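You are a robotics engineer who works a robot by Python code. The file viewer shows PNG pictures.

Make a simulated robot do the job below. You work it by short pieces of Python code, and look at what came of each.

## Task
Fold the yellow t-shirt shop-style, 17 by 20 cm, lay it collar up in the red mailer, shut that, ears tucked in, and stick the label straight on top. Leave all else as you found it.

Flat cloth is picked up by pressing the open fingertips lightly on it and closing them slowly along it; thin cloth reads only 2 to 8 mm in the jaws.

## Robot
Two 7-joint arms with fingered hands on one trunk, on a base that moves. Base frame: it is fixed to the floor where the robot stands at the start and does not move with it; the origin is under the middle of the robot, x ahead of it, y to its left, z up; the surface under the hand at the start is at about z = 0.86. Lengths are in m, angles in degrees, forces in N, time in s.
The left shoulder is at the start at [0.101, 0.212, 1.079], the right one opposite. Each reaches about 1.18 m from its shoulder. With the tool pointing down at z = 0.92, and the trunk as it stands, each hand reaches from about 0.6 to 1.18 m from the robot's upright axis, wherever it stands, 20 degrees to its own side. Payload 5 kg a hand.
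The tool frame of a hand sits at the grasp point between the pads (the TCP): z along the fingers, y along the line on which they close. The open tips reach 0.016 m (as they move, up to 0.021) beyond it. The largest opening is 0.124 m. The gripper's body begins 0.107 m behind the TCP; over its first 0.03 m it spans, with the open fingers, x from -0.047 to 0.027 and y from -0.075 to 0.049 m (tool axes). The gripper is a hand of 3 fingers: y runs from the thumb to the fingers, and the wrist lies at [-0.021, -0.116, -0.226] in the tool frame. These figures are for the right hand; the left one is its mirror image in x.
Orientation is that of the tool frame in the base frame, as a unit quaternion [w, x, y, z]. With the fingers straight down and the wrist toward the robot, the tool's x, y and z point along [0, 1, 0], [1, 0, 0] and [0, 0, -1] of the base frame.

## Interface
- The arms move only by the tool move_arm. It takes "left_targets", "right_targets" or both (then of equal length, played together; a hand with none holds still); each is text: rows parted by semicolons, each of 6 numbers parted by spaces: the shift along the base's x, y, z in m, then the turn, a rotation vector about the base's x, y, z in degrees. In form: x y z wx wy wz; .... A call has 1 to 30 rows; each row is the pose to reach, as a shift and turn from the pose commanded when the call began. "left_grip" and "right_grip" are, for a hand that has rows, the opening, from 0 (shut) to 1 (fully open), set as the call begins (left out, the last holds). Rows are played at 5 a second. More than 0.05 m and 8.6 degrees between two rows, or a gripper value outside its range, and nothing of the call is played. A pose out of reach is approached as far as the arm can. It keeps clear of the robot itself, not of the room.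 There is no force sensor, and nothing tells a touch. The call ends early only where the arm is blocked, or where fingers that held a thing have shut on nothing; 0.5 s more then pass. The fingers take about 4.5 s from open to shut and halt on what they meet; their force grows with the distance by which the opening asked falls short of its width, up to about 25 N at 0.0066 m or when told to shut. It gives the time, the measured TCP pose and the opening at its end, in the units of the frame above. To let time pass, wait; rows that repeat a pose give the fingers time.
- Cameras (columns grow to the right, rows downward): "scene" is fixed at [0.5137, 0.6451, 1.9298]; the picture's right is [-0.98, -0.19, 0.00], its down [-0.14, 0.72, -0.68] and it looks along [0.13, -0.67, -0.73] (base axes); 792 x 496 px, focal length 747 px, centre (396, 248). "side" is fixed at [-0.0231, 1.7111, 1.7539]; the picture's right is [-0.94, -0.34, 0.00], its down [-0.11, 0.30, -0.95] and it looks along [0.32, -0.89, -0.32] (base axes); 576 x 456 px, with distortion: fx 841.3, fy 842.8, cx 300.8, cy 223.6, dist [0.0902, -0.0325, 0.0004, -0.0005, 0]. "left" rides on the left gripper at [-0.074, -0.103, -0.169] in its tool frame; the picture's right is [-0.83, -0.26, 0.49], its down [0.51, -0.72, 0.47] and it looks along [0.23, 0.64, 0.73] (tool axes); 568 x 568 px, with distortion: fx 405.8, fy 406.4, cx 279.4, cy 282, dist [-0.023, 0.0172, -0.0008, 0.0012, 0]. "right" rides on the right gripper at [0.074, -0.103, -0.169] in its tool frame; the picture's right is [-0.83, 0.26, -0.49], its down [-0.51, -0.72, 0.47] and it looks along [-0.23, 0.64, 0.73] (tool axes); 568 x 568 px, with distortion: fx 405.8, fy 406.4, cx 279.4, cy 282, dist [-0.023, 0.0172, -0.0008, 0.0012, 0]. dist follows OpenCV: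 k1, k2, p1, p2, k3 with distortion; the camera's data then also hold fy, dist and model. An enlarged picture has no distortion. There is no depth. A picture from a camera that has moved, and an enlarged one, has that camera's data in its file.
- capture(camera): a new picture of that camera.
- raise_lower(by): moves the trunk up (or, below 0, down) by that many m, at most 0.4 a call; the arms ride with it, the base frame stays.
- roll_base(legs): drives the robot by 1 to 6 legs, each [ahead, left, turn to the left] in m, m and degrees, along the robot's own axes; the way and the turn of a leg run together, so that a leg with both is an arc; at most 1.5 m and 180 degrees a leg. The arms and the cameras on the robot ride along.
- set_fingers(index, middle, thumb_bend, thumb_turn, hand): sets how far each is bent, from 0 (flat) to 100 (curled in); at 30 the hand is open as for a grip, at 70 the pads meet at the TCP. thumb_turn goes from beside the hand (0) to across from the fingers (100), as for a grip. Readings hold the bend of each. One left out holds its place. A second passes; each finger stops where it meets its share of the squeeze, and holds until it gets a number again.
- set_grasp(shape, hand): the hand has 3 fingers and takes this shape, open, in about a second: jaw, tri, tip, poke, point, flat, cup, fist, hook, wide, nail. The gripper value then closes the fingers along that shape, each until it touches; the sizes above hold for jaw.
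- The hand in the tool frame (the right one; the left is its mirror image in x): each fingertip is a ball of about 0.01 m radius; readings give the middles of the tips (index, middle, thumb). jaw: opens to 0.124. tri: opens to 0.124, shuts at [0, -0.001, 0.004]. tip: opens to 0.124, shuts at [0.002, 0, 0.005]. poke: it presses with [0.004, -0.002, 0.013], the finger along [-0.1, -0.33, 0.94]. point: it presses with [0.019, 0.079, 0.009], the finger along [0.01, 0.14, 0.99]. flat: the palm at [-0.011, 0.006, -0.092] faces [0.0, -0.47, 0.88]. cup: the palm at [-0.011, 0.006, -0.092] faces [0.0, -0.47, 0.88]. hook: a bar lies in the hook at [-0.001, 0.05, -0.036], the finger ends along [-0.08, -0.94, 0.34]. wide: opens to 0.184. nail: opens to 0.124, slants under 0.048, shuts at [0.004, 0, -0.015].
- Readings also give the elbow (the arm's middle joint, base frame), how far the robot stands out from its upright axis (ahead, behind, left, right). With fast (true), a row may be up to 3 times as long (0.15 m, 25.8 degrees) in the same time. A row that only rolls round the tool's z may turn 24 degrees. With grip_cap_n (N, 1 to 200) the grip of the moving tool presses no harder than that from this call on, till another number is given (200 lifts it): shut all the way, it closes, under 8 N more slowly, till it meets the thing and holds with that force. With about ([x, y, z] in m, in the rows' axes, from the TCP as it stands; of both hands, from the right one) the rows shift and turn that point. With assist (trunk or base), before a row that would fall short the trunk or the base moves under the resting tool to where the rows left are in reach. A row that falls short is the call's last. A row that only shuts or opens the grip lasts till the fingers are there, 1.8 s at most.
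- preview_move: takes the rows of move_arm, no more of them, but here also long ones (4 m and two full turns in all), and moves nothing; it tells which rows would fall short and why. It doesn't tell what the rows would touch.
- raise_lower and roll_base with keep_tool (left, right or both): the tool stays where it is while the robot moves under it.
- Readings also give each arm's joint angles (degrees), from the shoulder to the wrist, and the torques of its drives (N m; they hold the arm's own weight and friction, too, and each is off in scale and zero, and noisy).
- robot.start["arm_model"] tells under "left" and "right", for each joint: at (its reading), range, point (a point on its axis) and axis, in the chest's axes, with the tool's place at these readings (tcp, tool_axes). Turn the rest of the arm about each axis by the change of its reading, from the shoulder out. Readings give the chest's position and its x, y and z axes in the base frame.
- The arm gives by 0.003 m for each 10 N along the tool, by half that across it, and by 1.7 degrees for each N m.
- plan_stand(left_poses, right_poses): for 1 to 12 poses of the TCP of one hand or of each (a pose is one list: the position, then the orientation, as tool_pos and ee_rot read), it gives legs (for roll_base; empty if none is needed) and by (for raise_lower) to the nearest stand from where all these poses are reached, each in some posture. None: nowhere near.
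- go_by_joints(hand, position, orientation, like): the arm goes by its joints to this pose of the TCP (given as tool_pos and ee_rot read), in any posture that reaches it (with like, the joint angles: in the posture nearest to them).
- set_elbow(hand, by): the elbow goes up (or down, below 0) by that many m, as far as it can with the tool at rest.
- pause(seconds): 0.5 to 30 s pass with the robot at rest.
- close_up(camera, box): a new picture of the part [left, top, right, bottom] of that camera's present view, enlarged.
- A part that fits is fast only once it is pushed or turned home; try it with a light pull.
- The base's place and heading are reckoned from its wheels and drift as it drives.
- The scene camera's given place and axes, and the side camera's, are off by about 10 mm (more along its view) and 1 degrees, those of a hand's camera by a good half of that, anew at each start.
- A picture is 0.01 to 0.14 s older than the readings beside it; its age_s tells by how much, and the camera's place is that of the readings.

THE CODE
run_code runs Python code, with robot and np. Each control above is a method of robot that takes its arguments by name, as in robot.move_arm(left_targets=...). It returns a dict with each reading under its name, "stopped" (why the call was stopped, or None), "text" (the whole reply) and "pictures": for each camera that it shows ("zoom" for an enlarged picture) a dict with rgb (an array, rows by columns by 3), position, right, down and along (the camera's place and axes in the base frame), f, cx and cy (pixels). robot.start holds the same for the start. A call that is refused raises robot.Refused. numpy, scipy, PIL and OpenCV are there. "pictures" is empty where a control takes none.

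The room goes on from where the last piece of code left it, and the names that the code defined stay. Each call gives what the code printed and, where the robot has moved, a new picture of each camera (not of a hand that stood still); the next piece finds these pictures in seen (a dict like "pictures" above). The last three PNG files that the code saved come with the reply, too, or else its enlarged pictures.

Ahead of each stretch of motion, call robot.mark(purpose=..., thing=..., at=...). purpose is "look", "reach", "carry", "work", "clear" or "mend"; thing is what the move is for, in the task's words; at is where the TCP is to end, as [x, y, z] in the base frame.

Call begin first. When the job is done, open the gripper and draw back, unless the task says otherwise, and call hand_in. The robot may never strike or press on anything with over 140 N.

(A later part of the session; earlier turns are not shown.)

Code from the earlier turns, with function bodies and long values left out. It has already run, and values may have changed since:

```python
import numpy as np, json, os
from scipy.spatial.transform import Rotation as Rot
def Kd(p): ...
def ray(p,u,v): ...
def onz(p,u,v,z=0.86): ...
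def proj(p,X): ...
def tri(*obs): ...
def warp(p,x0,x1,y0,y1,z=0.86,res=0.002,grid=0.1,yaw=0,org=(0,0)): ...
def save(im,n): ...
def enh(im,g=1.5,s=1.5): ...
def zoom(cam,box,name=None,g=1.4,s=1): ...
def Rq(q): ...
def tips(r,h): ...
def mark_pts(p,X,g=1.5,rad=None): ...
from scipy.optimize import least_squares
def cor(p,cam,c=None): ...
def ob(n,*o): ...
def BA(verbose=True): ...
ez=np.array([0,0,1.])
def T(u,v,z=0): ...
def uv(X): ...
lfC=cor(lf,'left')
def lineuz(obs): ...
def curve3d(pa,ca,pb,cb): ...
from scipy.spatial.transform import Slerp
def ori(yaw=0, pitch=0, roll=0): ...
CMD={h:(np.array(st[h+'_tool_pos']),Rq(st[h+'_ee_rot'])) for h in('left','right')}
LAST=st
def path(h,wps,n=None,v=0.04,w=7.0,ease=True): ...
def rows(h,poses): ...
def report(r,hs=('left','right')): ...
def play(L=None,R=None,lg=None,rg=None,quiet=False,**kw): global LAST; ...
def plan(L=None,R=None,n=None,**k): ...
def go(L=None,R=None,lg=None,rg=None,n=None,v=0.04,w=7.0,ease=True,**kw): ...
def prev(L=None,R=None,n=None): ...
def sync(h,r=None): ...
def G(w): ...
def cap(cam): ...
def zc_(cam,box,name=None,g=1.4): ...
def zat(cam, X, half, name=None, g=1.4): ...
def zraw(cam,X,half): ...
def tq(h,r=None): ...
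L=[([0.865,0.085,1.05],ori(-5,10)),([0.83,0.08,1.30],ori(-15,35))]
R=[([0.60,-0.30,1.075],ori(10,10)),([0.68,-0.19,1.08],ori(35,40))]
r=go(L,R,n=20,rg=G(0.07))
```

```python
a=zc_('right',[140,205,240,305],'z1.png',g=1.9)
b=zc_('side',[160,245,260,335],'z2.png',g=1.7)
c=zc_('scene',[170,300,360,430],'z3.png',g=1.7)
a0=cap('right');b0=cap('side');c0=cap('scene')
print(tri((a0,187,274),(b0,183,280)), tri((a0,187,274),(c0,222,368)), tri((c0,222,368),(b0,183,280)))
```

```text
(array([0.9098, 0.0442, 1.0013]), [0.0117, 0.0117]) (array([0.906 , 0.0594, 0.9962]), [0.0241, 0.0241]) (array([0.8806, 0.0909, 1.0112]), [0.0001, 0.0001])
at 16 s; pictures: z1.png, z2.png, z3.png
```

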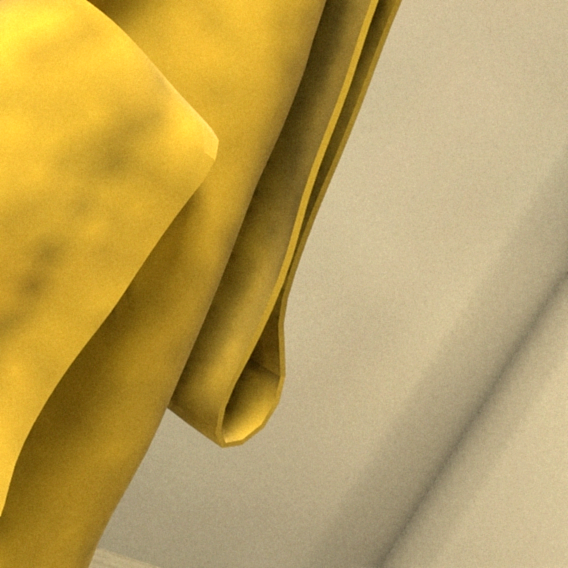

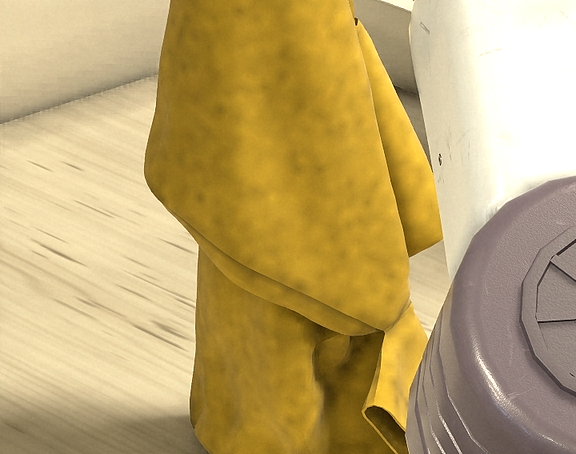

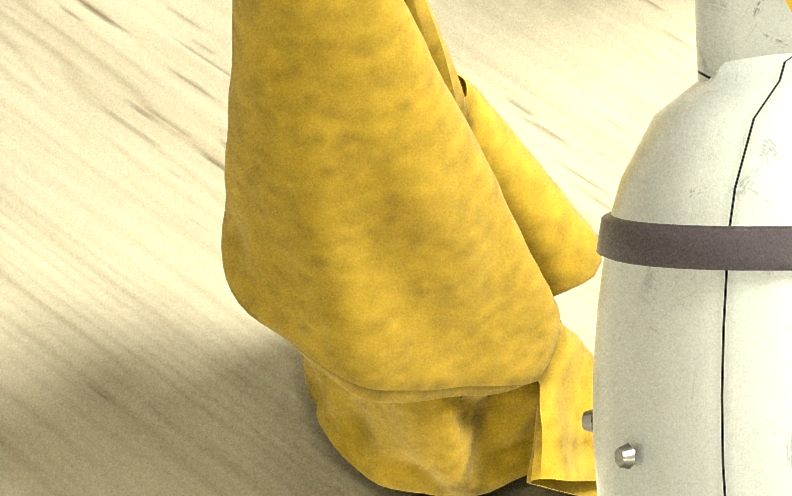

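```python
RB1=a
o,d=ray(a,235,440);print(o,d,np.degrees(np.arctan2(d[1],d[0])))
for z in(1.02,1.01,1.0,0.99,0.98,0.97):
    X=onz(a,235,440,z);print(X,np.linalg.norm(X-np.array([0.83,0.08,1.297])),proj(b0,X).round(),proj(c0,X).round())
l0=cap('left')
zl=zc_('left',[260,340,488,568],'z1.png',g=1.8)
zs=zc_('scene',[190,200,290,300],'z2.png',g=1.6)
zd=zc_('side',[170,130,250,210],'z3.png',g=1.6)
```

```text
[ 0.4859 -0.2371  1.1432] [ 0.8057  0.5257 -0.2727] 33.12371100867814
[0.85   0.0005 1.02  ] 0.2888795017450073 [[212. 265.]] [[261. 319.]]
[0.8795 0.0198 1.01  ] 0.29740507085451867 [[197. 270.]] [[240. 330.]]
[0.9091 0.039  1.    ] 0.31005917160536395 [[183. 275.]] [[218. 341.]]
[0.9386 0.0583 0.99  ] 0.3263619274797744 [[168. 280.]] [[196. 352.]]
[0.9681 0.0776 0.98  ] 0.3457976714859546 [[154. 286.]] [[174. 362.]]
[0.9977 0.0969 0.97  ] 0.36787016131644673 [[139. 291.]] [[152. 373.]]
at 16 s; pictures: z1.png, z2.png, z3.png
```

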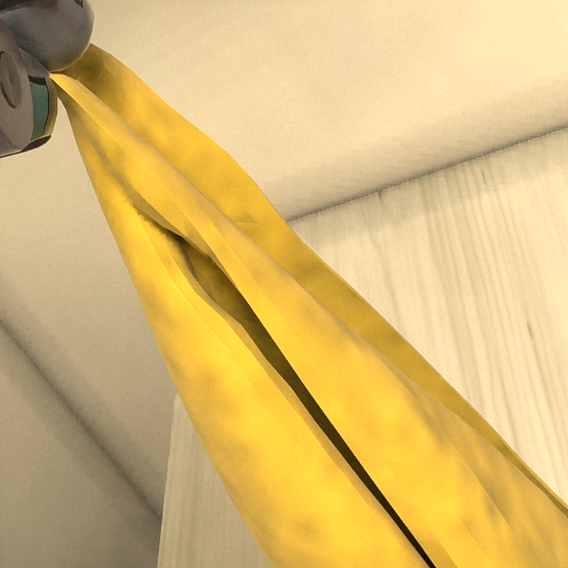

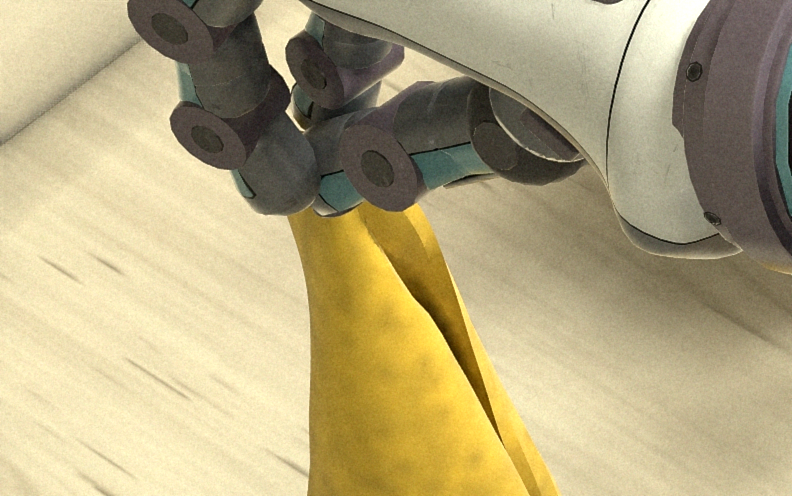

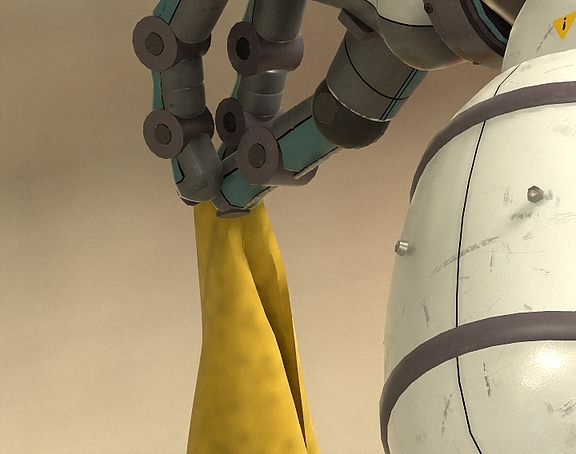

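```python
print('ear tip',uv(tri((b0,266,190),(c0,328,164))[0]),'wing',uv(tri((b0,271,200),(c0,335,178))[0]))
def frame(z,x):
    z=np.array(z,float);z/=np.linalg.norm(z);x=np.array(x,float);x-=z*(x@z);x/=np.linalg.norm(x)
    return Rot.from_matrix(np.array([x,np.cross(z,x),z]).T)
def dirv(az,el): az,el=np.radians([az,el]);return np.array([np.cos(az)*np.cos(el),np.sin(az)*np.cos(el),np.sin(el)])
Bp=np.array([0.875,0.017,1.01]);dB=dirv(65,-20);RBo=frame(dB,ez)
pre=Bp+[0,0,0.02]-0.055*dB
print(pre,uv(pre),'wrist',uv(pre+RBo.apply([-0.021,-0.116,-0.226])),'cam',uv(pre+RBo.apply([0.074,-0.103,-0.169])),'back',uv(pre+RBo.apply([0,0.06,-0.107])))
R=[([0.76,-0.10,1.08],Slerp([0,1],Rot.concatenate([CMD['right'][1],RBo]))(0.6)),(pre,RBo)]
prev(R=R)
```

```text
ear tip [0.8142 0.1335 1.1554] wing [0.8031 0.1292 1.1294]
[ 0.8532 -0.0298  1.0488] [0.7876 0.3294 1.0488] wrist [0.6704 0.1105 1.1064] cam [0.6839 0.1964 1.1761] back [0.847  0.2285 1.0854]
every row is in reach
right fingertips at the last pose, as now bent (base frame): [[0.897, -0.042, 1.055], [0.893, -0.049, 1.033], [0.813, -0.007, 1.048]]
at 16 s; pictures: scene, side
```

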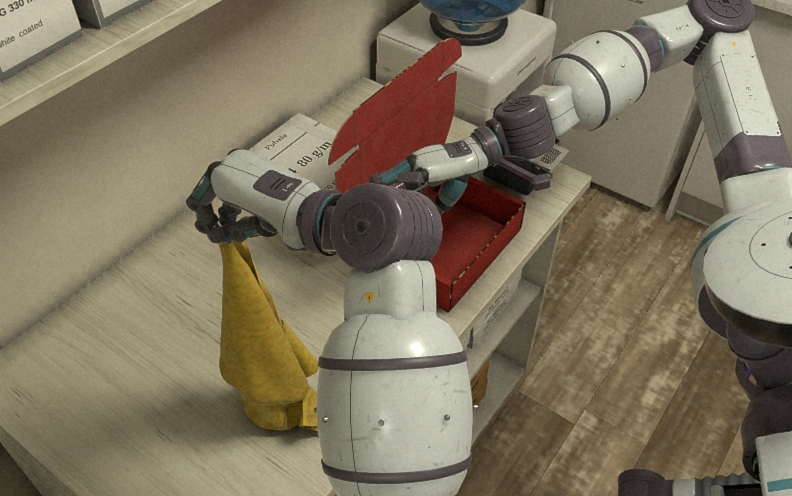

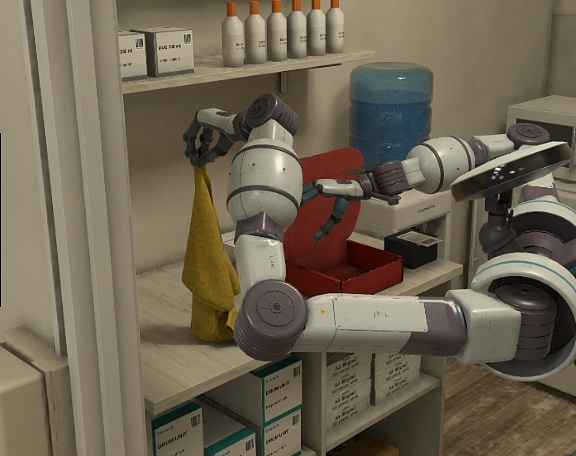

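```python
dB=dirv(56,-20);RBo=frame(dB,ez)
pre=Bp+[0,0,0.02]-0.06*dB
robot.mark(purpose='reach',thing='second hem corner of the yellow t-shirt',at=list(Bp+[0.01,0.015,0.015]))
R=[([0.755,-0.10,1.08],Slerp([0,1],Rot.concatenate([CMD['right'][1],RBo]))(0.6)),(pre,RBo)]
r=go(R=R,rg=G(0.04))
a=zat('right',Bp,0.08,'z1.png',g=1.9)
b=zat('scene',Bp,0.14,'z2.png',g=1.6)
```

```text
right t=19.3 [ 0.8429 -0.029   1.0512] err mm [-0.6  0.7  0.7] deg [0.1 0.1 0.2] w 0.0406 elbow uv [ 0.63 -0.31  1.14] q [-41.5, 131.5, 79.4, 119.1, 22.3, -52.1, 161.8]
at 20 s; pictures: scene, right, side, z1.png, z2.png
```

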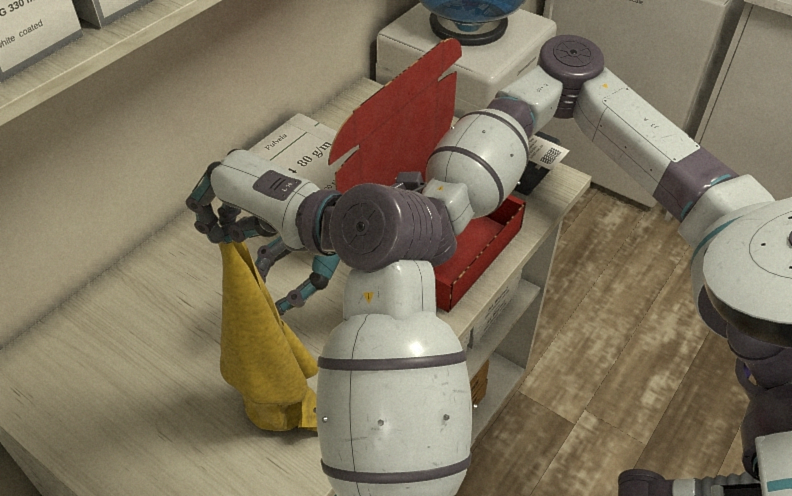

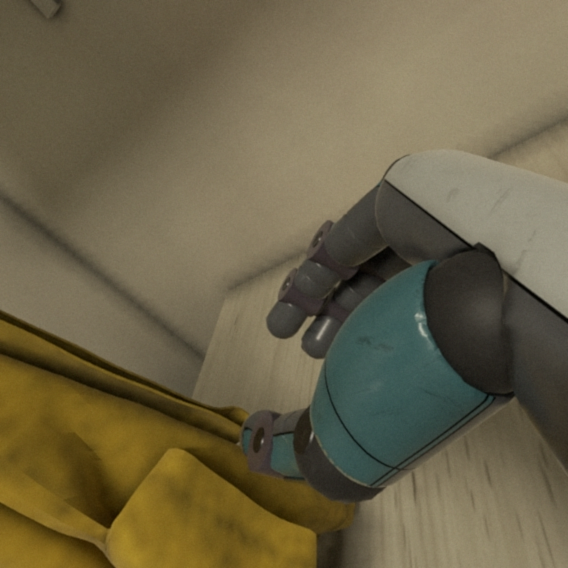

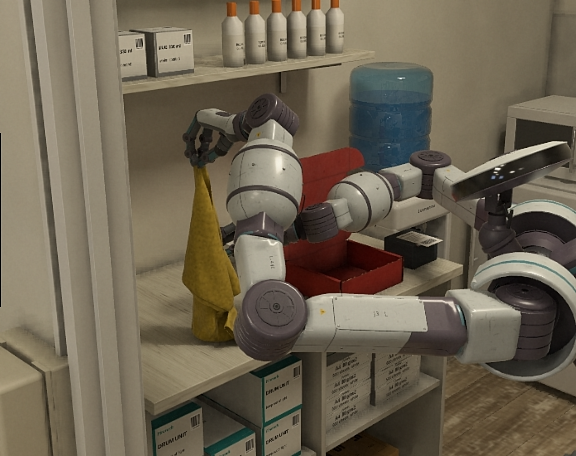

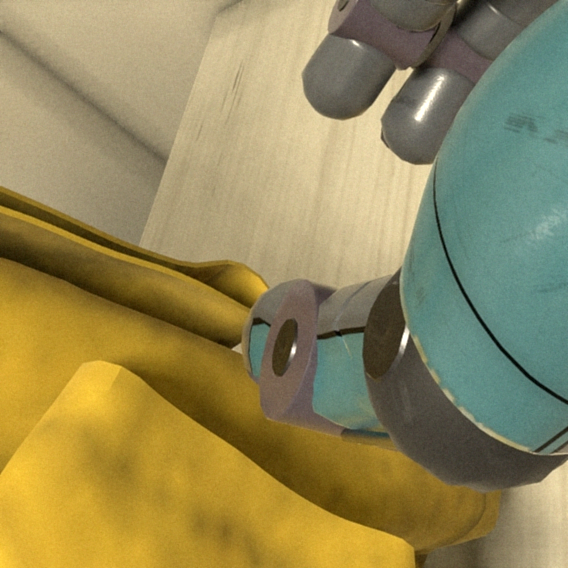

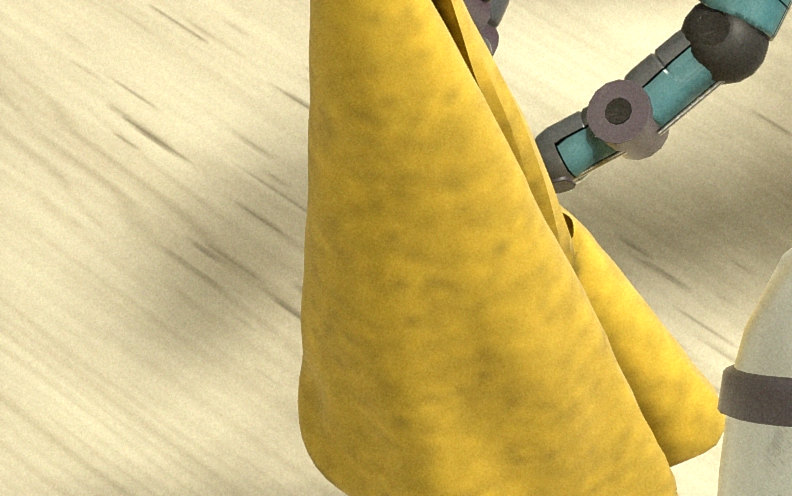

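```python
print(tri((RB1,283,310),(a,192,265)),tri((RB1,283,378),(a,240,263)))
print('near layer');print(curve3d(RB1,[(372,5),(330,130),(295,240),(262,330),(232,390),(222,435)],a,[(0,207),(100,245),(180,275),(220,293),(250,310),(300,340)]))
print('far layer');print(curve3d(RB1,[(398,5),(345,140),(305,240),(285,300),(283,370)],a,[(0,188),(100,237),(190,264),(235,262),(265,283)]))
print('body silhouette');print(curve3d(RB1,[(325,5),(280,130),(230,260),(180,390)],a,[(0,257),(100,298),(235,348),(300,372)]))
print('tips',tips(LAST,'right'))
save(mark_pts(a,tips(LAST,'right'),rad=0.01,g=1.8),'z1.png')
```

```text
(array([0.8707, 0.024 , 1.0395]), [0.0029, 0.0029]) (array([0.8742, 0.0174, 1.0275]), [0.0026, 0.0026])
near layer
[[ 0.7627 -0.0366  1.1128  0.0005]
 [ 0.7942 -0.0185  1.0886  0.0014]
 [ 0.8251 -0.0013  1.0632  0.0025]
 [ 0.8623  0.0207  1.0358  0.0033]
 [ 0.8871  0.0356  1.0145  0.0031]
 [ 0.9084  0.0472  0.9979  0.0042]]
far layer
[[ 0.763  -0.0404  1.1149  0.0004]
 [ 0.796  -0.0222  1.0888  0.0002]
 [ 0.8268 -0.0049  1.0646  0.    ]
 [ 0.8479  0.0064  1.0481  0.0002]
 [ 0.874   0.0181  1.0289  0.0024]]
body silhouette
[[ 0.7622 -0.0306  1.1089  0.    ]
 [ 0.7695 -0.0296  1.0887  0.0003]
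 [ 0.7984 -0.0122  1.0603  0.0013]
 [ 0.8307  0.0066  1.0263  0.0024]]
tips [[ 0.8721 -0.0392  1.0566]
 [ 0.8666 -0.0469  1.0356]
 [ 0.8185 -0.0085  1.0501]]
at 20 s; pictures: z1.png
```

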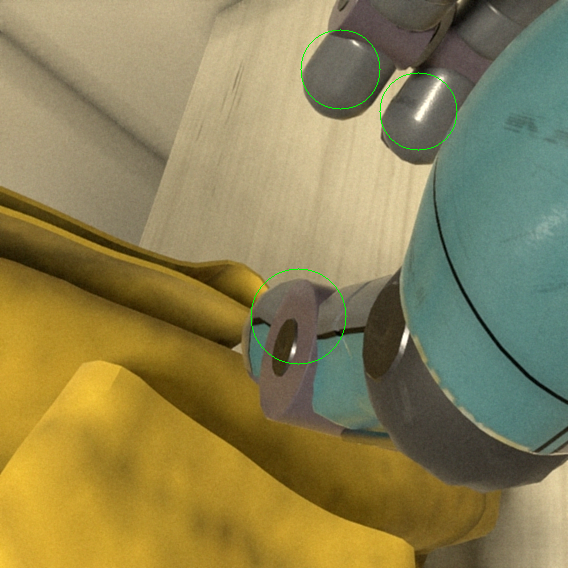

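```python
R=[([0.866,-0.004,1.042],RBo),([0.881,0.030,1.034],RBo)]
r=go(R=R,rg=G(0.022),n=8)
a2=zat('right',[0.875,0.03,1.034],0.06,'z1.png',g=1.9)
```

```text
right t=24.3 [0.8811 0.0299 1.034 ] err mm [ 0.1 -0.1  0. ] deg [-0.1  0.1  0.2] w 0.0228 elbow uv [ 0.65 -0.25  1.12] q [-47.0, 139.8, 83.9, 111.8, 20.9, -54.2, 160.4]
at 24 s; pictures: scene, right, side, z1.png
```

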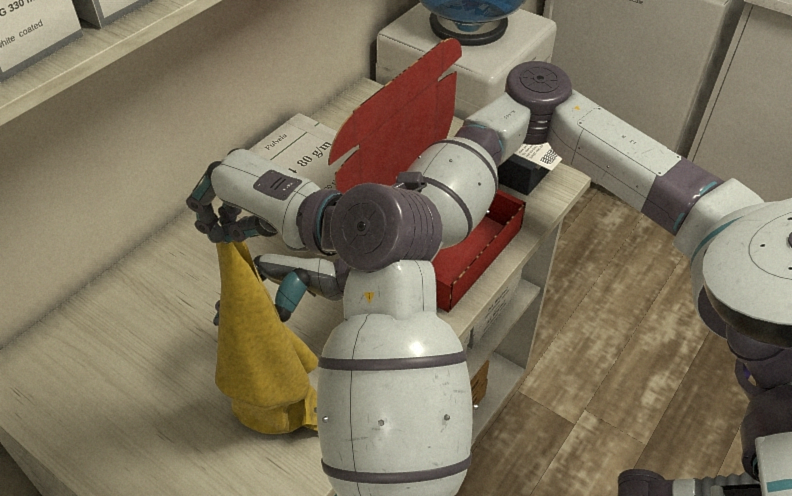

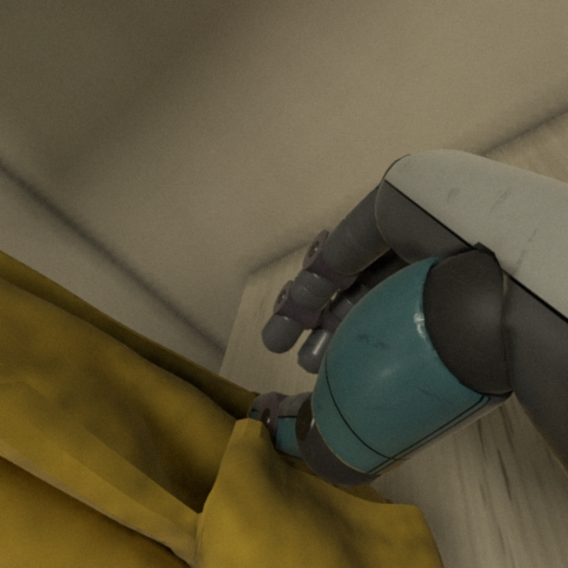

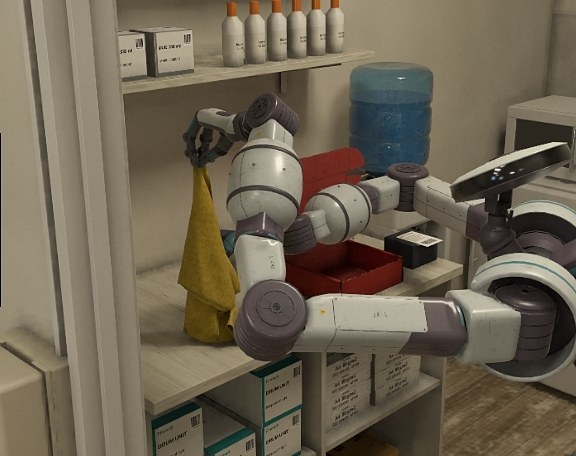

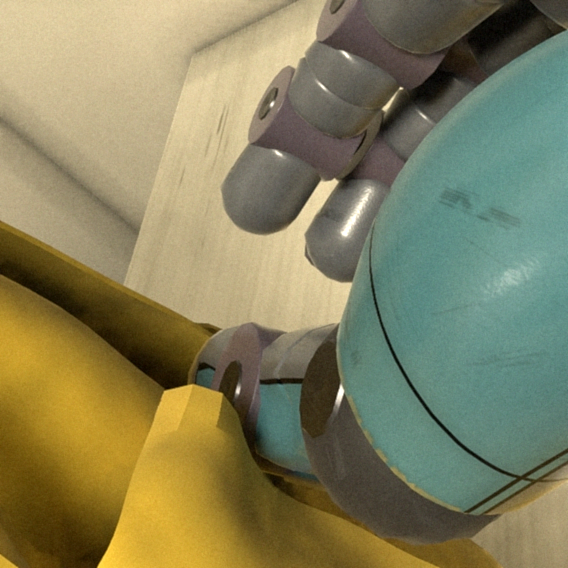

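```python
print(tips(LAST,'right'))
th=np.array(LAST['right_fingertips'][2])
R2=frame(dirv(68,-50),ez)
tgt=np.array([0.869,0.049,1.031])-R2.apply(th)
print(tgt,uv(tgt+R2.apply([-0.021,-0.116,-0.226])))
prev(R=[(tgt,R2)])
r=go(R=[(tgt,R2)],n=8)
a2=zat('right',[0.875,0.03,1.034],0.06,'z1.png',g=1.9)
```

```text
[[0.9016 0.0247 1.0397]
 [0.8984 0.0169 1.0178]
 [0.8646 0.0452 1.033 ]]
[0.8886 0.0383 1.0336] [0.683  0.2394 1.1933]
every row is in reach
right fingertips at the last pose, as now bent (base frame): [[0.911, 0.04, 1.035], [0.904, 0.022, 1.02], [0.869, 0.048, 1.031]]
right t=26.6 [0.888  0.0388 1.0333] err mm [-0.6  0.5 -0.3] deg [-0.   0.2 -0. ] w 0.0228 elbow uv [ 0.63 -0.2   1.23] q [-30.7, 146.8, 73.7, 100.0, 62.8, -51.2, 118.1]
at 27 s; pictures: scene, right, side, z1.png
```

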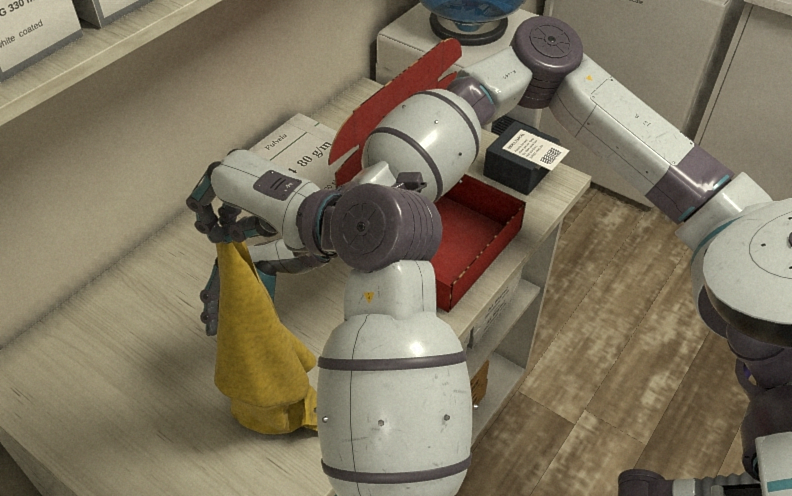

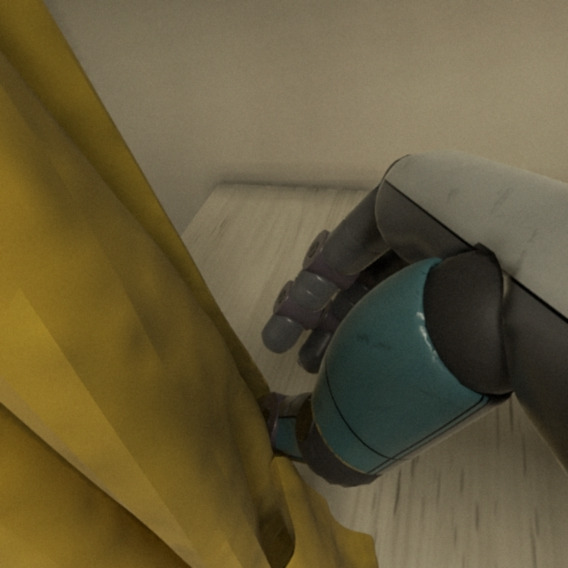

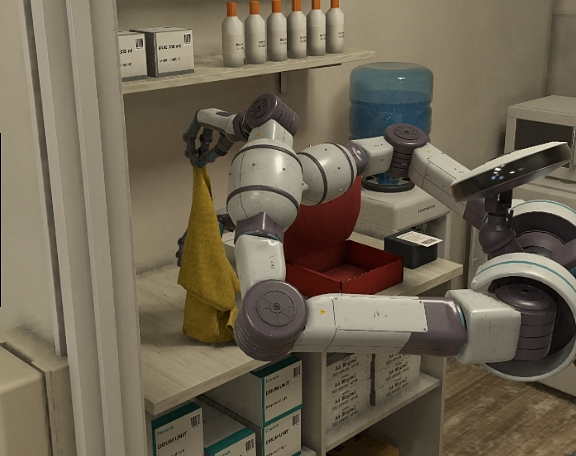

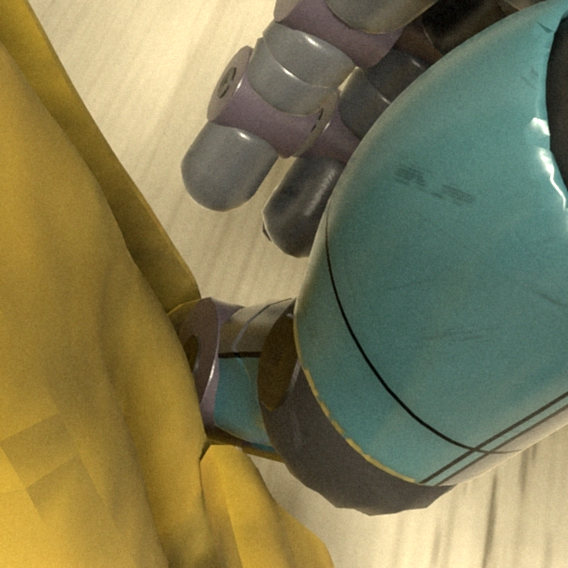

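```python
tp=tips(LAST,'right')
a3=zat('right',tp[2],0.025,'z1.png',g=2.2)
b3_=zat('scene',tp[2]+[0.02,0,0.02],0.11,'z2.png',g=1.7)
c3_=zat('side',tp[2]+[0.02,0,0.02],0.11,'z3.png',g=1.7)
def totool(h,X,r=None):
    r=r or LAST
    return Rq(r[h+'_ee_rot']).inv().apply(np.array(X)-np.array(r[h+'_tool_pos']))
# plane of the hem edge in the last picture
o,d1=ray(a2,42,0);_,d2=ray(a2,198,290);n1=np.cross(d1,d2);n1/=np.linalg.norm(n1)
print('normal',n1,'dist thumb',(tp[2]-o)@n1,'index',(tp[0]-o)@n1,'grip',(np.array([0.83,0.08,1.297])-o)@n1)
for s in(0.17,0.18,0.19,0.2,0.21,0.22): print(s,o+s*d2,totool('right',o+s*d2),np.linalg.norm(o+s*d2-[0.83,0.08,1.297]))
```

```text
normal [-0.3337  0.9389 -0.0845] dist thumb 0.0037686330263584948 index -0.019658668843557405 grip 0.022672015680434466
0.17 [0.8602 0.0455 1.063 ] [ 0.0157 -0.0284 -0.0254] 0.23848147099612652
0.18 [0.8652 0.0465 1.0544] [ 0.0124 -0.0241 -0.017 ] 0.24743812950872396
0.19 [0.8703 0.0476 1.0458] [ 0.0091 -0.0198 -0.0086] 0.25647191632043415
0.2 [0.8753 0.0486 1.0372] [ 0.0058 -0.0155 -0.0002] 0.26557496076884884
0.21 [0.8803 0.0496 1.0286] [ 0.0024 -0.0112  0.0082] 0.274740378746327
0.22 [0.8853 0.0506 1.02  ] [-0.0009 -0.0069  0.0166] 0.28396213064416714
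at 27 s; pictures: z1.png, z2.png, z3.png
```

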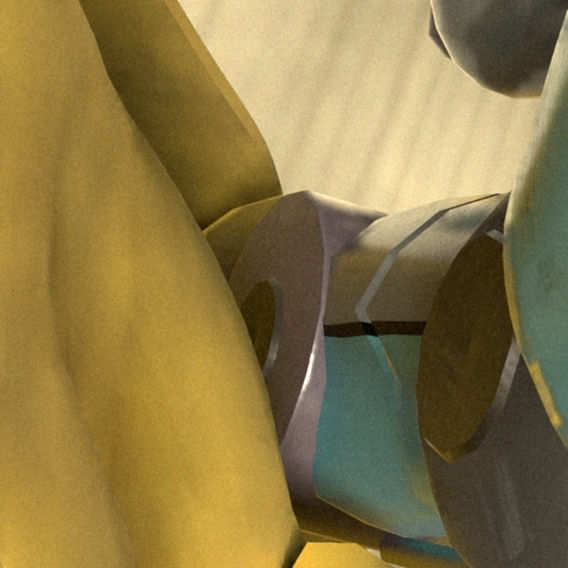

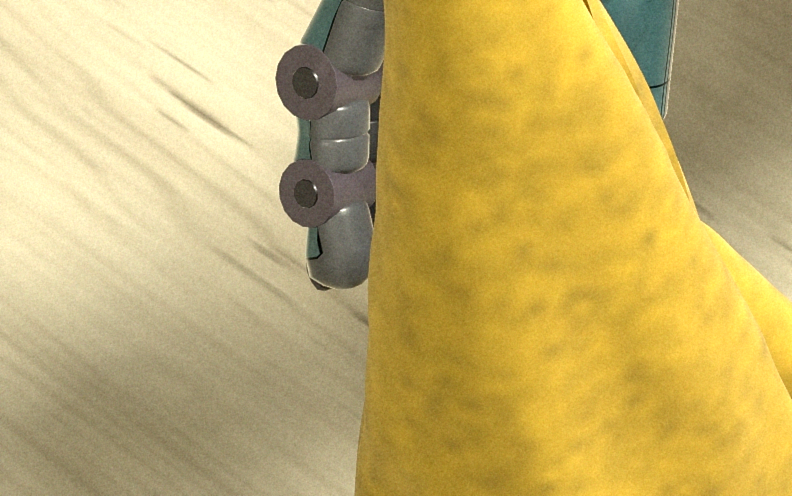

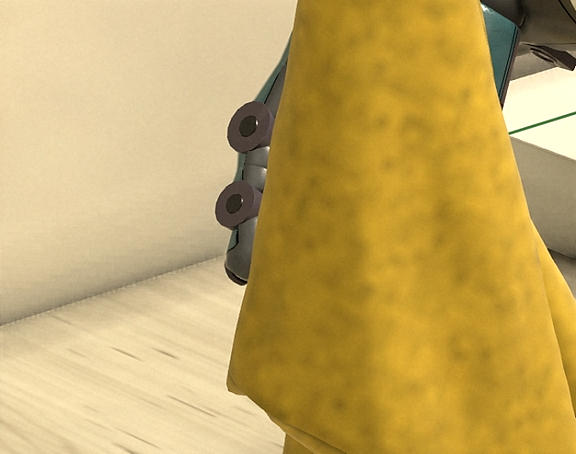

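```python
p=CMD['right'][0]
r=go(R=[(p+0.011*dirv(75,0),R2)],rg=0,n=5,ease=False)
print(r['right_fingertips'])
a3=zat('right',p,0.04,'z1.png',g=2.2)
```

```text
right t=28.6 [0.8921 0.0482 1.0333] err mm [ 0.6 -0.7 -0.3] deg [ 0.1  0.3 -0.1] w 0.0 elbow uv [ 0.65 -0.19  1.17] q [-39.9, 146.7, 86.0, 99.0, 59.2, -58.7, 113.4]
[[0.008, 0.004, 0.0054], [-0.0161, 0.0038, 0.0051], [0.0004, -0.0097, 0.004]]
at 29 s; pictures: scene, right, side, z1.png
```

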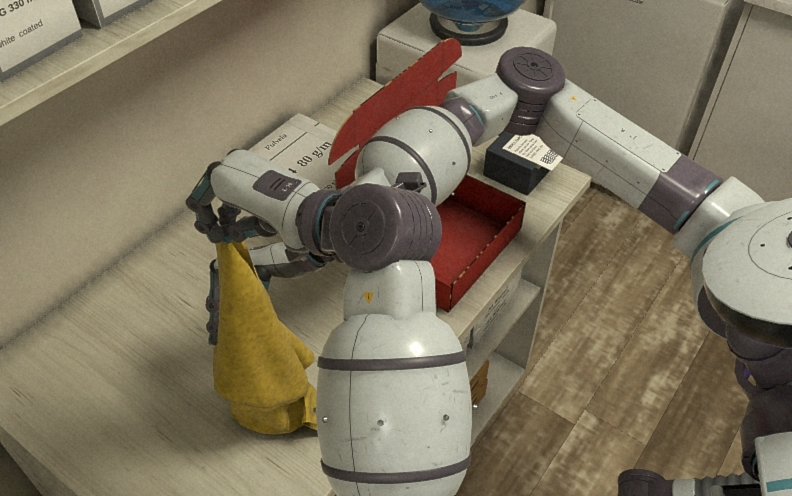

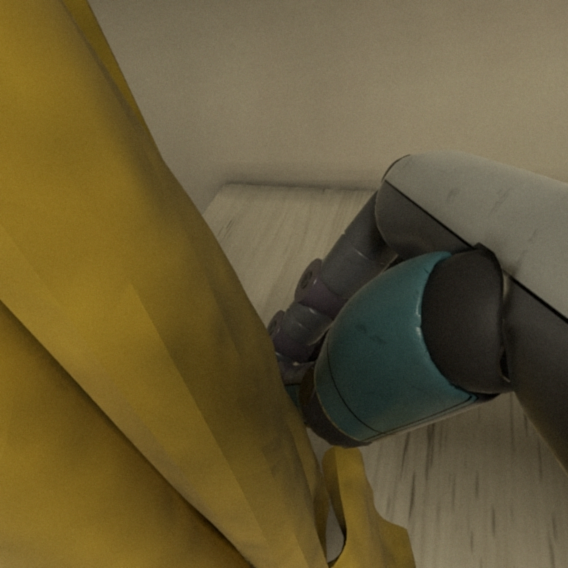

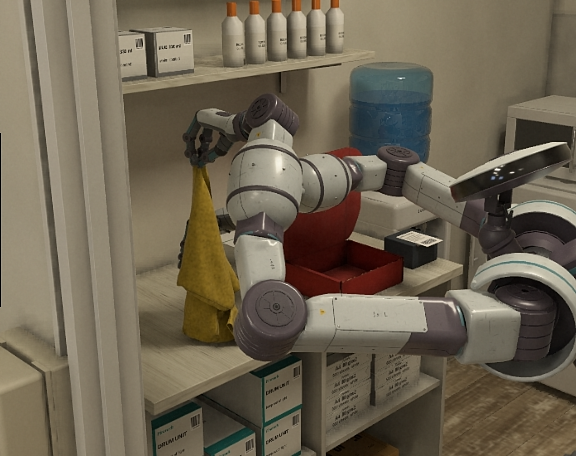

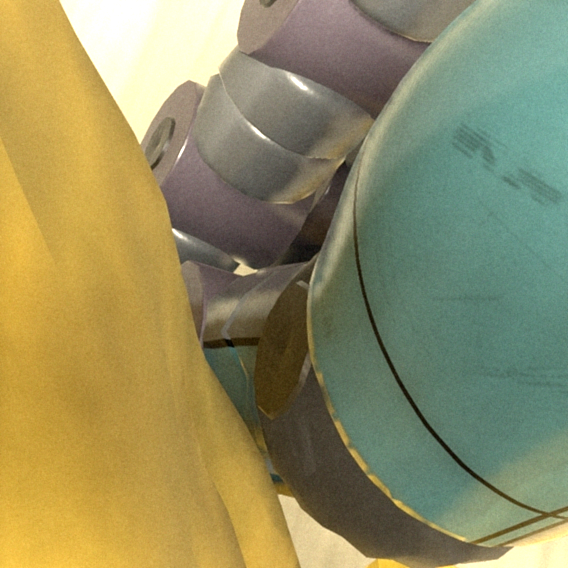

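```python
robot.mark(purpose='work',thing='spread the hem of the yellow t-shirt',at=[0.86,-0.03,1.07])
R3=frame(dirv(50,-50),ez)
r=go(R=[([0.865,-0.025,1.065],R3)],n=7)
print(r['right_fingertips'])
a3=zat('right',CMD['right'][0],0.06,'z1.png',g=2.0)
```

```text
right t=30.5 [ 0.8649 -0.0252  1.0649] err mm [-0.1 -0.2 -0.1] deg [ 0.1 -0.2  0.1] w 0.0 elbow uv [ 0.64 -0.23  1.2 ] q [-35.4, 142.5, 85.2, 107.1, 55.4, -74.3, 129.6]
[[0.0092, 0.0073, 0.0052], [-0.0159, 0.006, 0.0052], [-0.0008, -0.0063, 0.0035]]
at 31 s; pictures: scene, right, side, z1.png
```

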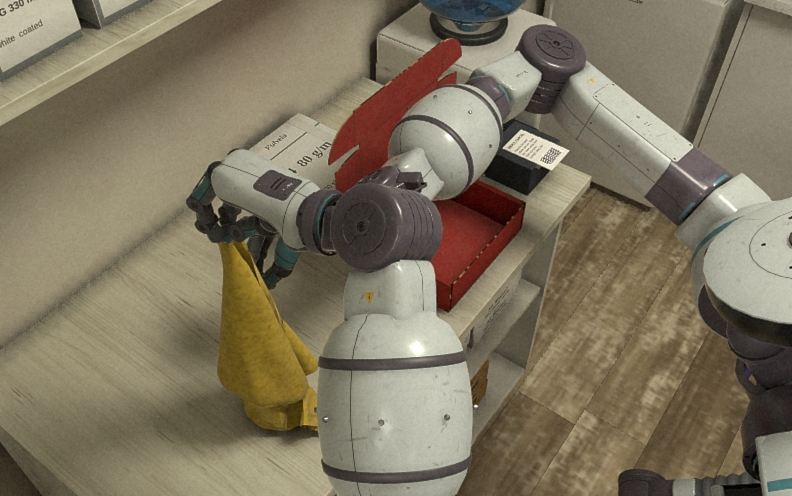

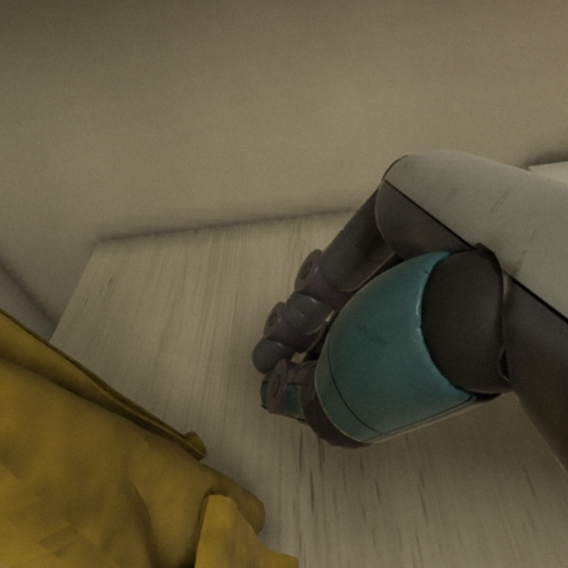

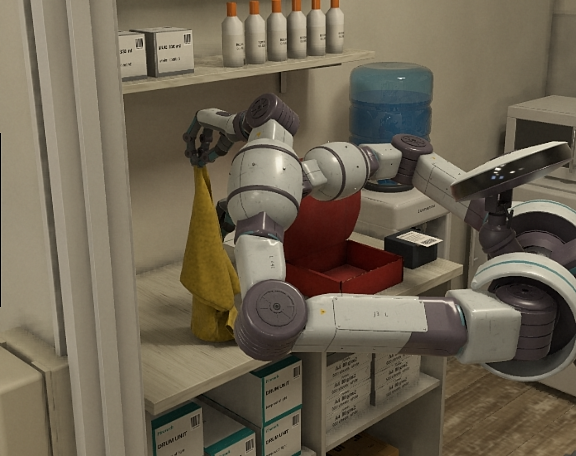

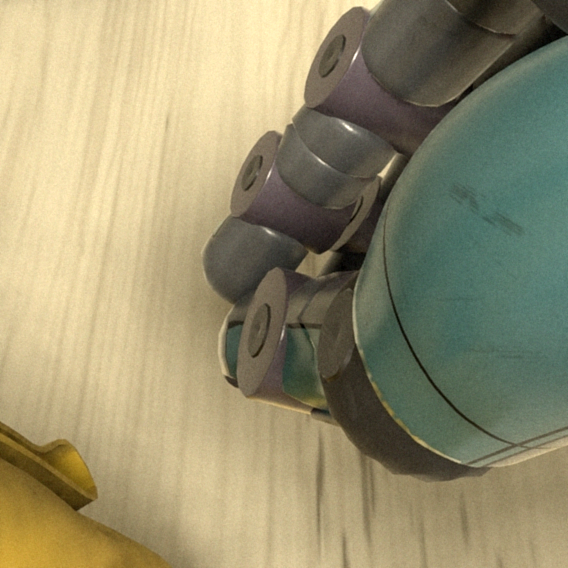

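```python
RB3=zc_('right',[0,290,278,568],'z1.png',g=2.0)
RB4=zc_('right',[130,380,250,500],'z2.png',g=2.0)
print(tri((RB1,222,442),(a3,95,498)),tri((RB1,283,378),(a3,66,441)),tri((RB1,283,310),(a3,42,446)))
import matplotlib; matplotlib.use('Agg'); import matplotlib.pyplot as plt
def cutline(p,pts,z):
    return np.array([onz(p,u,v,z) for u,v in pts])
fig,ax=plt.subplots(1,2,figsize=(12,6))
for A_,z in zip(ax,(1.025,1.05)):
    def pl(p,pts,**k):
        pts=np.array(pts,float);t=np.linspace(0,len(pts)-1,60);q=np.stack([np.interp(t,range(len(pts)),pts[:,i]) for i in(0,1)],1)
        c=cutline(p,q,z);A_.plot(-c[:,1],c[:,0],**k)
    pl(RB1,[(372,5),(330,130),(295,240),(262,330),(232,390),(222,435)],c='r')
    pl(RB1,[(398,5),(345,140),(305,240),(285,300),(283,370)],c='m')
    pl(RB1,[(325,5),(280,130),(230,260),(180,390),(130,500),(95,565)],c='b')
    pl(a,[(0,207),(100,245),(180,275),(220,293),(250,310)],c='r',ls='--')
    pl(a,[(0,188),(100,237),(190,264),(235,262),(265,283)],c='m',ls='--')
    pl(a,[(0,257),(100,298),(235,348),(300,372)],c='b',ls='--')
    pl(a3,[(0,430),(45,462),(90,498)],c='r',ls=':')
    pl(a3,[(0,420),(42,446),(66,441)],c='m',ls=':')
    pl(a3,[(0,459),(75,510),(165,565)],c='b',ls=':')
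    A_.set_xlim(-0.1,0.04);A_.set_ylim(0.79,0.93);A_.grid();A_.set_title(str(z))
plt.savefig('z3.png',dpi=80)
```

```text
(array([0.8759, 0.0287, 1.0062]), [0.0076, 0.0076]) (array([0.8841, 0.0291, 1.0228]), [0.0072, 0.0072]) (array([0.8774, 0.0328, 1.0363]), [0.0066, 0.0066])
Traceback (most recent call last):
  File "code28", line 4, in <module>
    import matplotlib; matplotlib.use('Agg'); import matplotlib.pyplot as plt
    ^^^^^^^^^^^^^^^^^
ModuleNotFoundError: No module named 'matplotlib'
at 32 s; pictures: z1.png, z2.png
```

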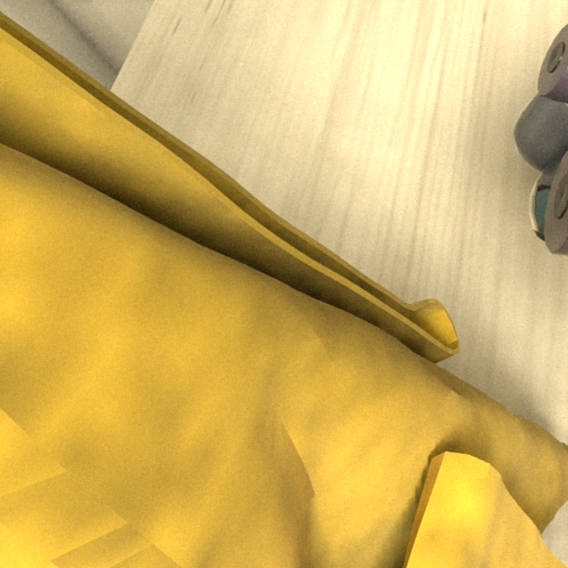

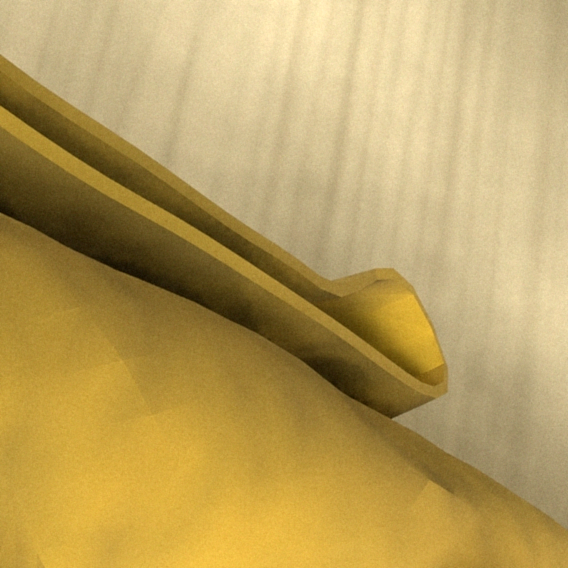

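```python
def vline(obs):
    def f(x):
        r=[]
        for p,a_,b_ in obs:
            o,d=ray(p,a_,b_);o=uv(o);d=uv(d);n=np.array([d[1],-d[0]]);n/=np.linalg.norm(n);r.append(n@(x-o[:2]))
        return r
    s=least_squares(f,[1.2,0.9]);return s.x,s.fun
print('room corner',vline([(a0,352,75),(a0,205,308),(lfC,85,0),(lfC,222,162),(l0,215,415),(l0,322,548)]))
AM=robot.start['arm_model']
def fk(h,q,r=None):
    r=r or LAST;m=AM[h];Rm=np.eye(3);t=np.zeros(3);pts=[];axs=[]
    for i in range(7):
        p=np.array(m['point'][i]);ax=np.array(m['axis'][i]);ax=ax/np.linalg.norm(ax)
        pts.append(Rm@p+t);axs.append(Rm@ax)
        Ri=Rot.from_rotvec(ax*np.radians(q[i]-m['at'][i])).as_matrix()
        t=Rm@(p-Ri@p)+t;Rm=Rm@Ri
    C=np.array(r['chest axes']).T;c=np.array(r['chest position'])
    return C@(Rm@np.array(m['tcp'])+t)+c,Rot.from_matrix(C@Rm@np.array(m['tool_axes']).T),np.array(pts)@C.T+c,np.array(axs)@C.T
def jac(h,q,r=None):
    p,Rr,pts,axs=fk(h,q,r);return np.vstack([np.cross(axs,p-pts).T,axs.T])
def simik(h,poses,q=None,r=None,show=4):
    q=np.array((r or LAST)[h+'_joint angles'] if q is None else q,float);rg=np.array(AM[h]['range'])
    for k,(p,Rt) in enumerate(poses):
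        for it in range(12):
            pc,Rc,pts,axs=fk(h,q,r);e=np.concatenate([p-pc,(Rt*Rc.inv()).as_rotvec()*0.3]);J=jac(h,q,r);J[3:]*=0.3
            free=np.ones(7,bool)
            for _ in range(3):
                dq=np.zeros(7);Jf=J[:,free];dq[free]=np.degrees(Jf.T@np.linalg.solve(Jf@Jf.T+1e-5*np.eye(6),e))
                hit=((q+dq<rg[:,0])|(q+dq>rg[:,1]))&free
                if not hit.any():break
                free&=~hit
            q=np.clip(q+dq,rg[:,0],rg[:,1])
        if show and(k%show==show-1 or k==len(poses)-1): print(h,k,q.round(),'elbow',uv(pts[3]).round(2),'wrist',uv(pts[5]).round(2),'err %.3f'%np.linalg.norm(e))
    return q
print(fk('right',LAST['right_joint angles'])[0],LAST['right_tool_pos'])
L=[([0.85,0.13,1.39],ori(-55,25)),([0.86,0.15,1.36],ori(-85,20)),([0.86,0.14,1.28],ori(-85,20)),([0.87,0.03,1.22],ori(-80,20))]
simik('left',plan(L)[0]);prev(L)
```

```text
room corner (array([1.2402, 0.9271]), array([-0.0014, -0.0059, -0.0097, -0.0044,  0.0077,  0.0134]))
[ 0.8649 -0.0245  1.0655] [0.8649, -0.0252, 1.0649]
left 3 [135.  35. -45.  88.  73. -76.  17.] elbow [0.26 0.63 1.16] wrist [0.51 0.5  1.5 ] err 0.000
left 7 [139.  29. -41.  64.  95. -86. -16.] elbow [0.29 0.6  1.2 ] wrist [0.56 0.6  1.55] err 0.000
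left 11 [ 143.   20.  -39.   38.  105. -104.  -45.] elbow [0.33 0.54 1.24] wrist [0.64 0.67 1.53] err 0.000
left 15 [129.  25. -39.  59. 106. -95. -39.] elbow [0.33 0.58 1.13] wrist [0.66 0.63 1.42] err 0.000
left 18 [127.  21. -41.  63. 102. -88. -34.] elbow [0.35 0.56 1.11] wrist [0.69 0.56 1.39] err 0.000
every row is in reach
left fingertips at the last pose, as now bent (base frame): [[0.861, 0.026, 1.217], [0.885, 0.033, 1.218], [0.872, 0.038, 1.214]]
at 32 s; pictures: scene, side
```

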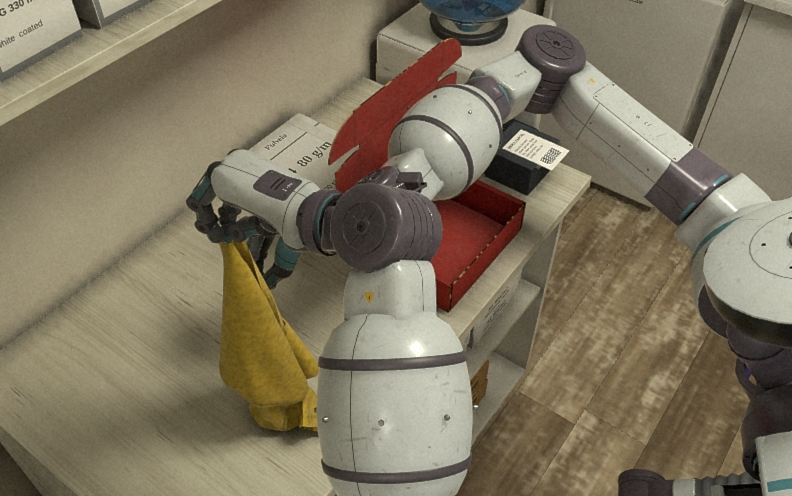

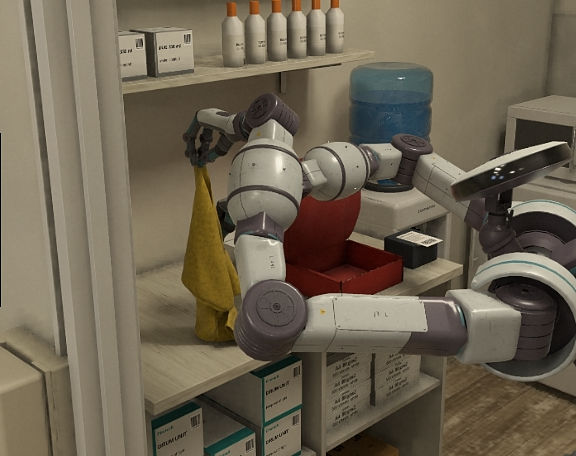

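```python
robot.mark(purpose='mend',thing='turn the hanging t-shirt to show its second hem corner',at=[0.86,0.15,1.39])
L=[([0.845,0.115,1.385],ori(-40,28)),([0.86,0.15,1.395],ori(-80,20))]
R=[([0.80,-0.04,1.08],frame(dirv(38,-42),ez)),([0.77,-0.03,1.09],frame(dirv(28,-30),ez))]
simik('right',plan(L,R)[1],show=20)
r=go(L,R,rg=G(0.08),n=14)
```

```text
right 11 [-35. 144.  85. 126.  40. -99. 169.] elbow [ 0.64 -0.22  1.2 ] wrist [0.5  0.2  1.18] err 0.000
left t=35.2 [0.8592 0.1501 1.3949] err mm [-0.8  0.1 -0.1] deg [-0.3  0.1 -0.1] w 0.0 elbow uv [0.33 0.53 1.26] q [146.9, 18.3, -38.0, 33.6, 101.9, -103.8, -43.4]
right t=35.2 [ 0.77   -0.0295  1.0901] err mm [-0.   0.5  0.1] deg [-0.1 -0.  -0.1] w 0.0799 elbow uv [ 0.64 -0.22  1.2 ] q [-35.4, 144.0, 85.3, 125.8, 39.9, -99.4, 168.9]
at 35 s; pictures: scene, right, left, side
```

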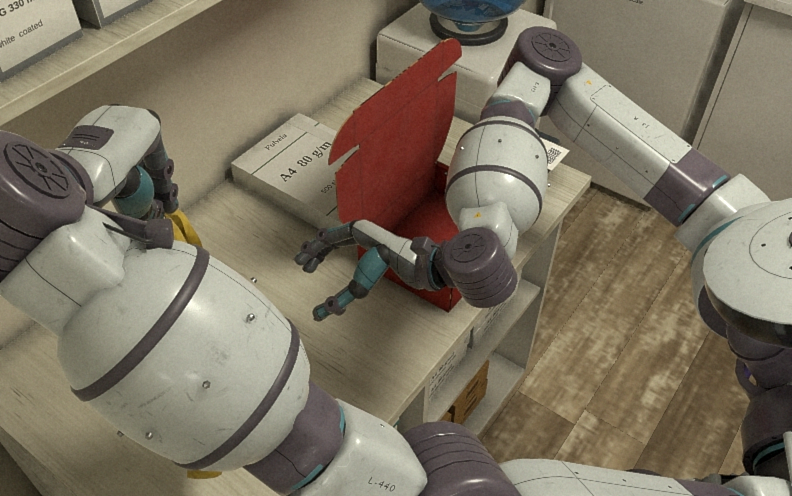

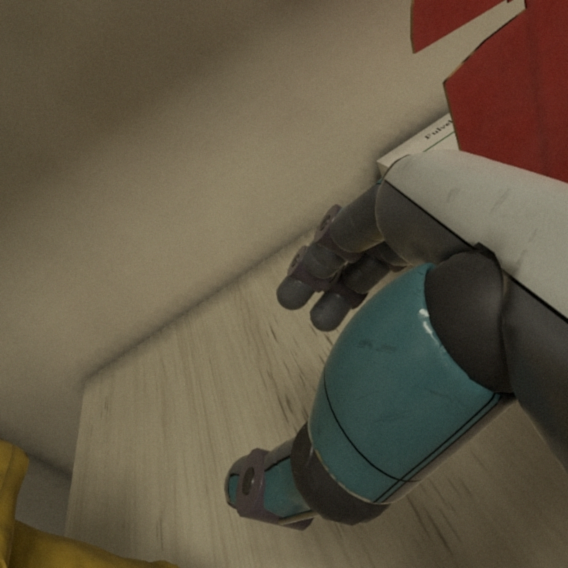

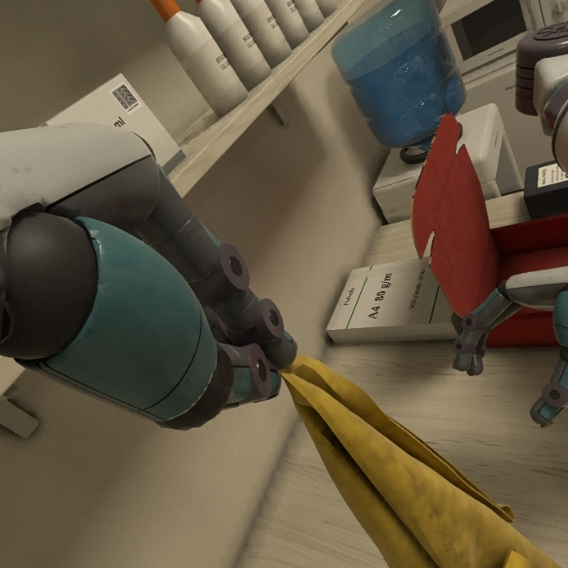

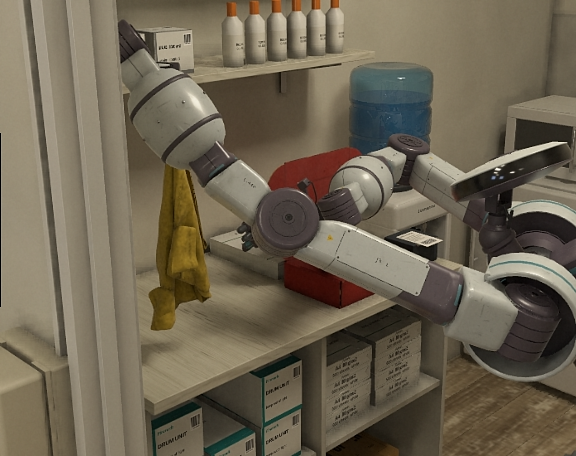

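```python
s1=zc_('side',[90,165,300,345],'z1.png',g=1.7)
s2=zc_('left',[368,368,568,568],'z2.png',g=1.9)
s3=zc_('side',[170,215,235,270],'z3.png',g=1.7)
r0=cap('right')
```

```text
at 36 s; pictures: z1.png, z2.png, z3.png
```

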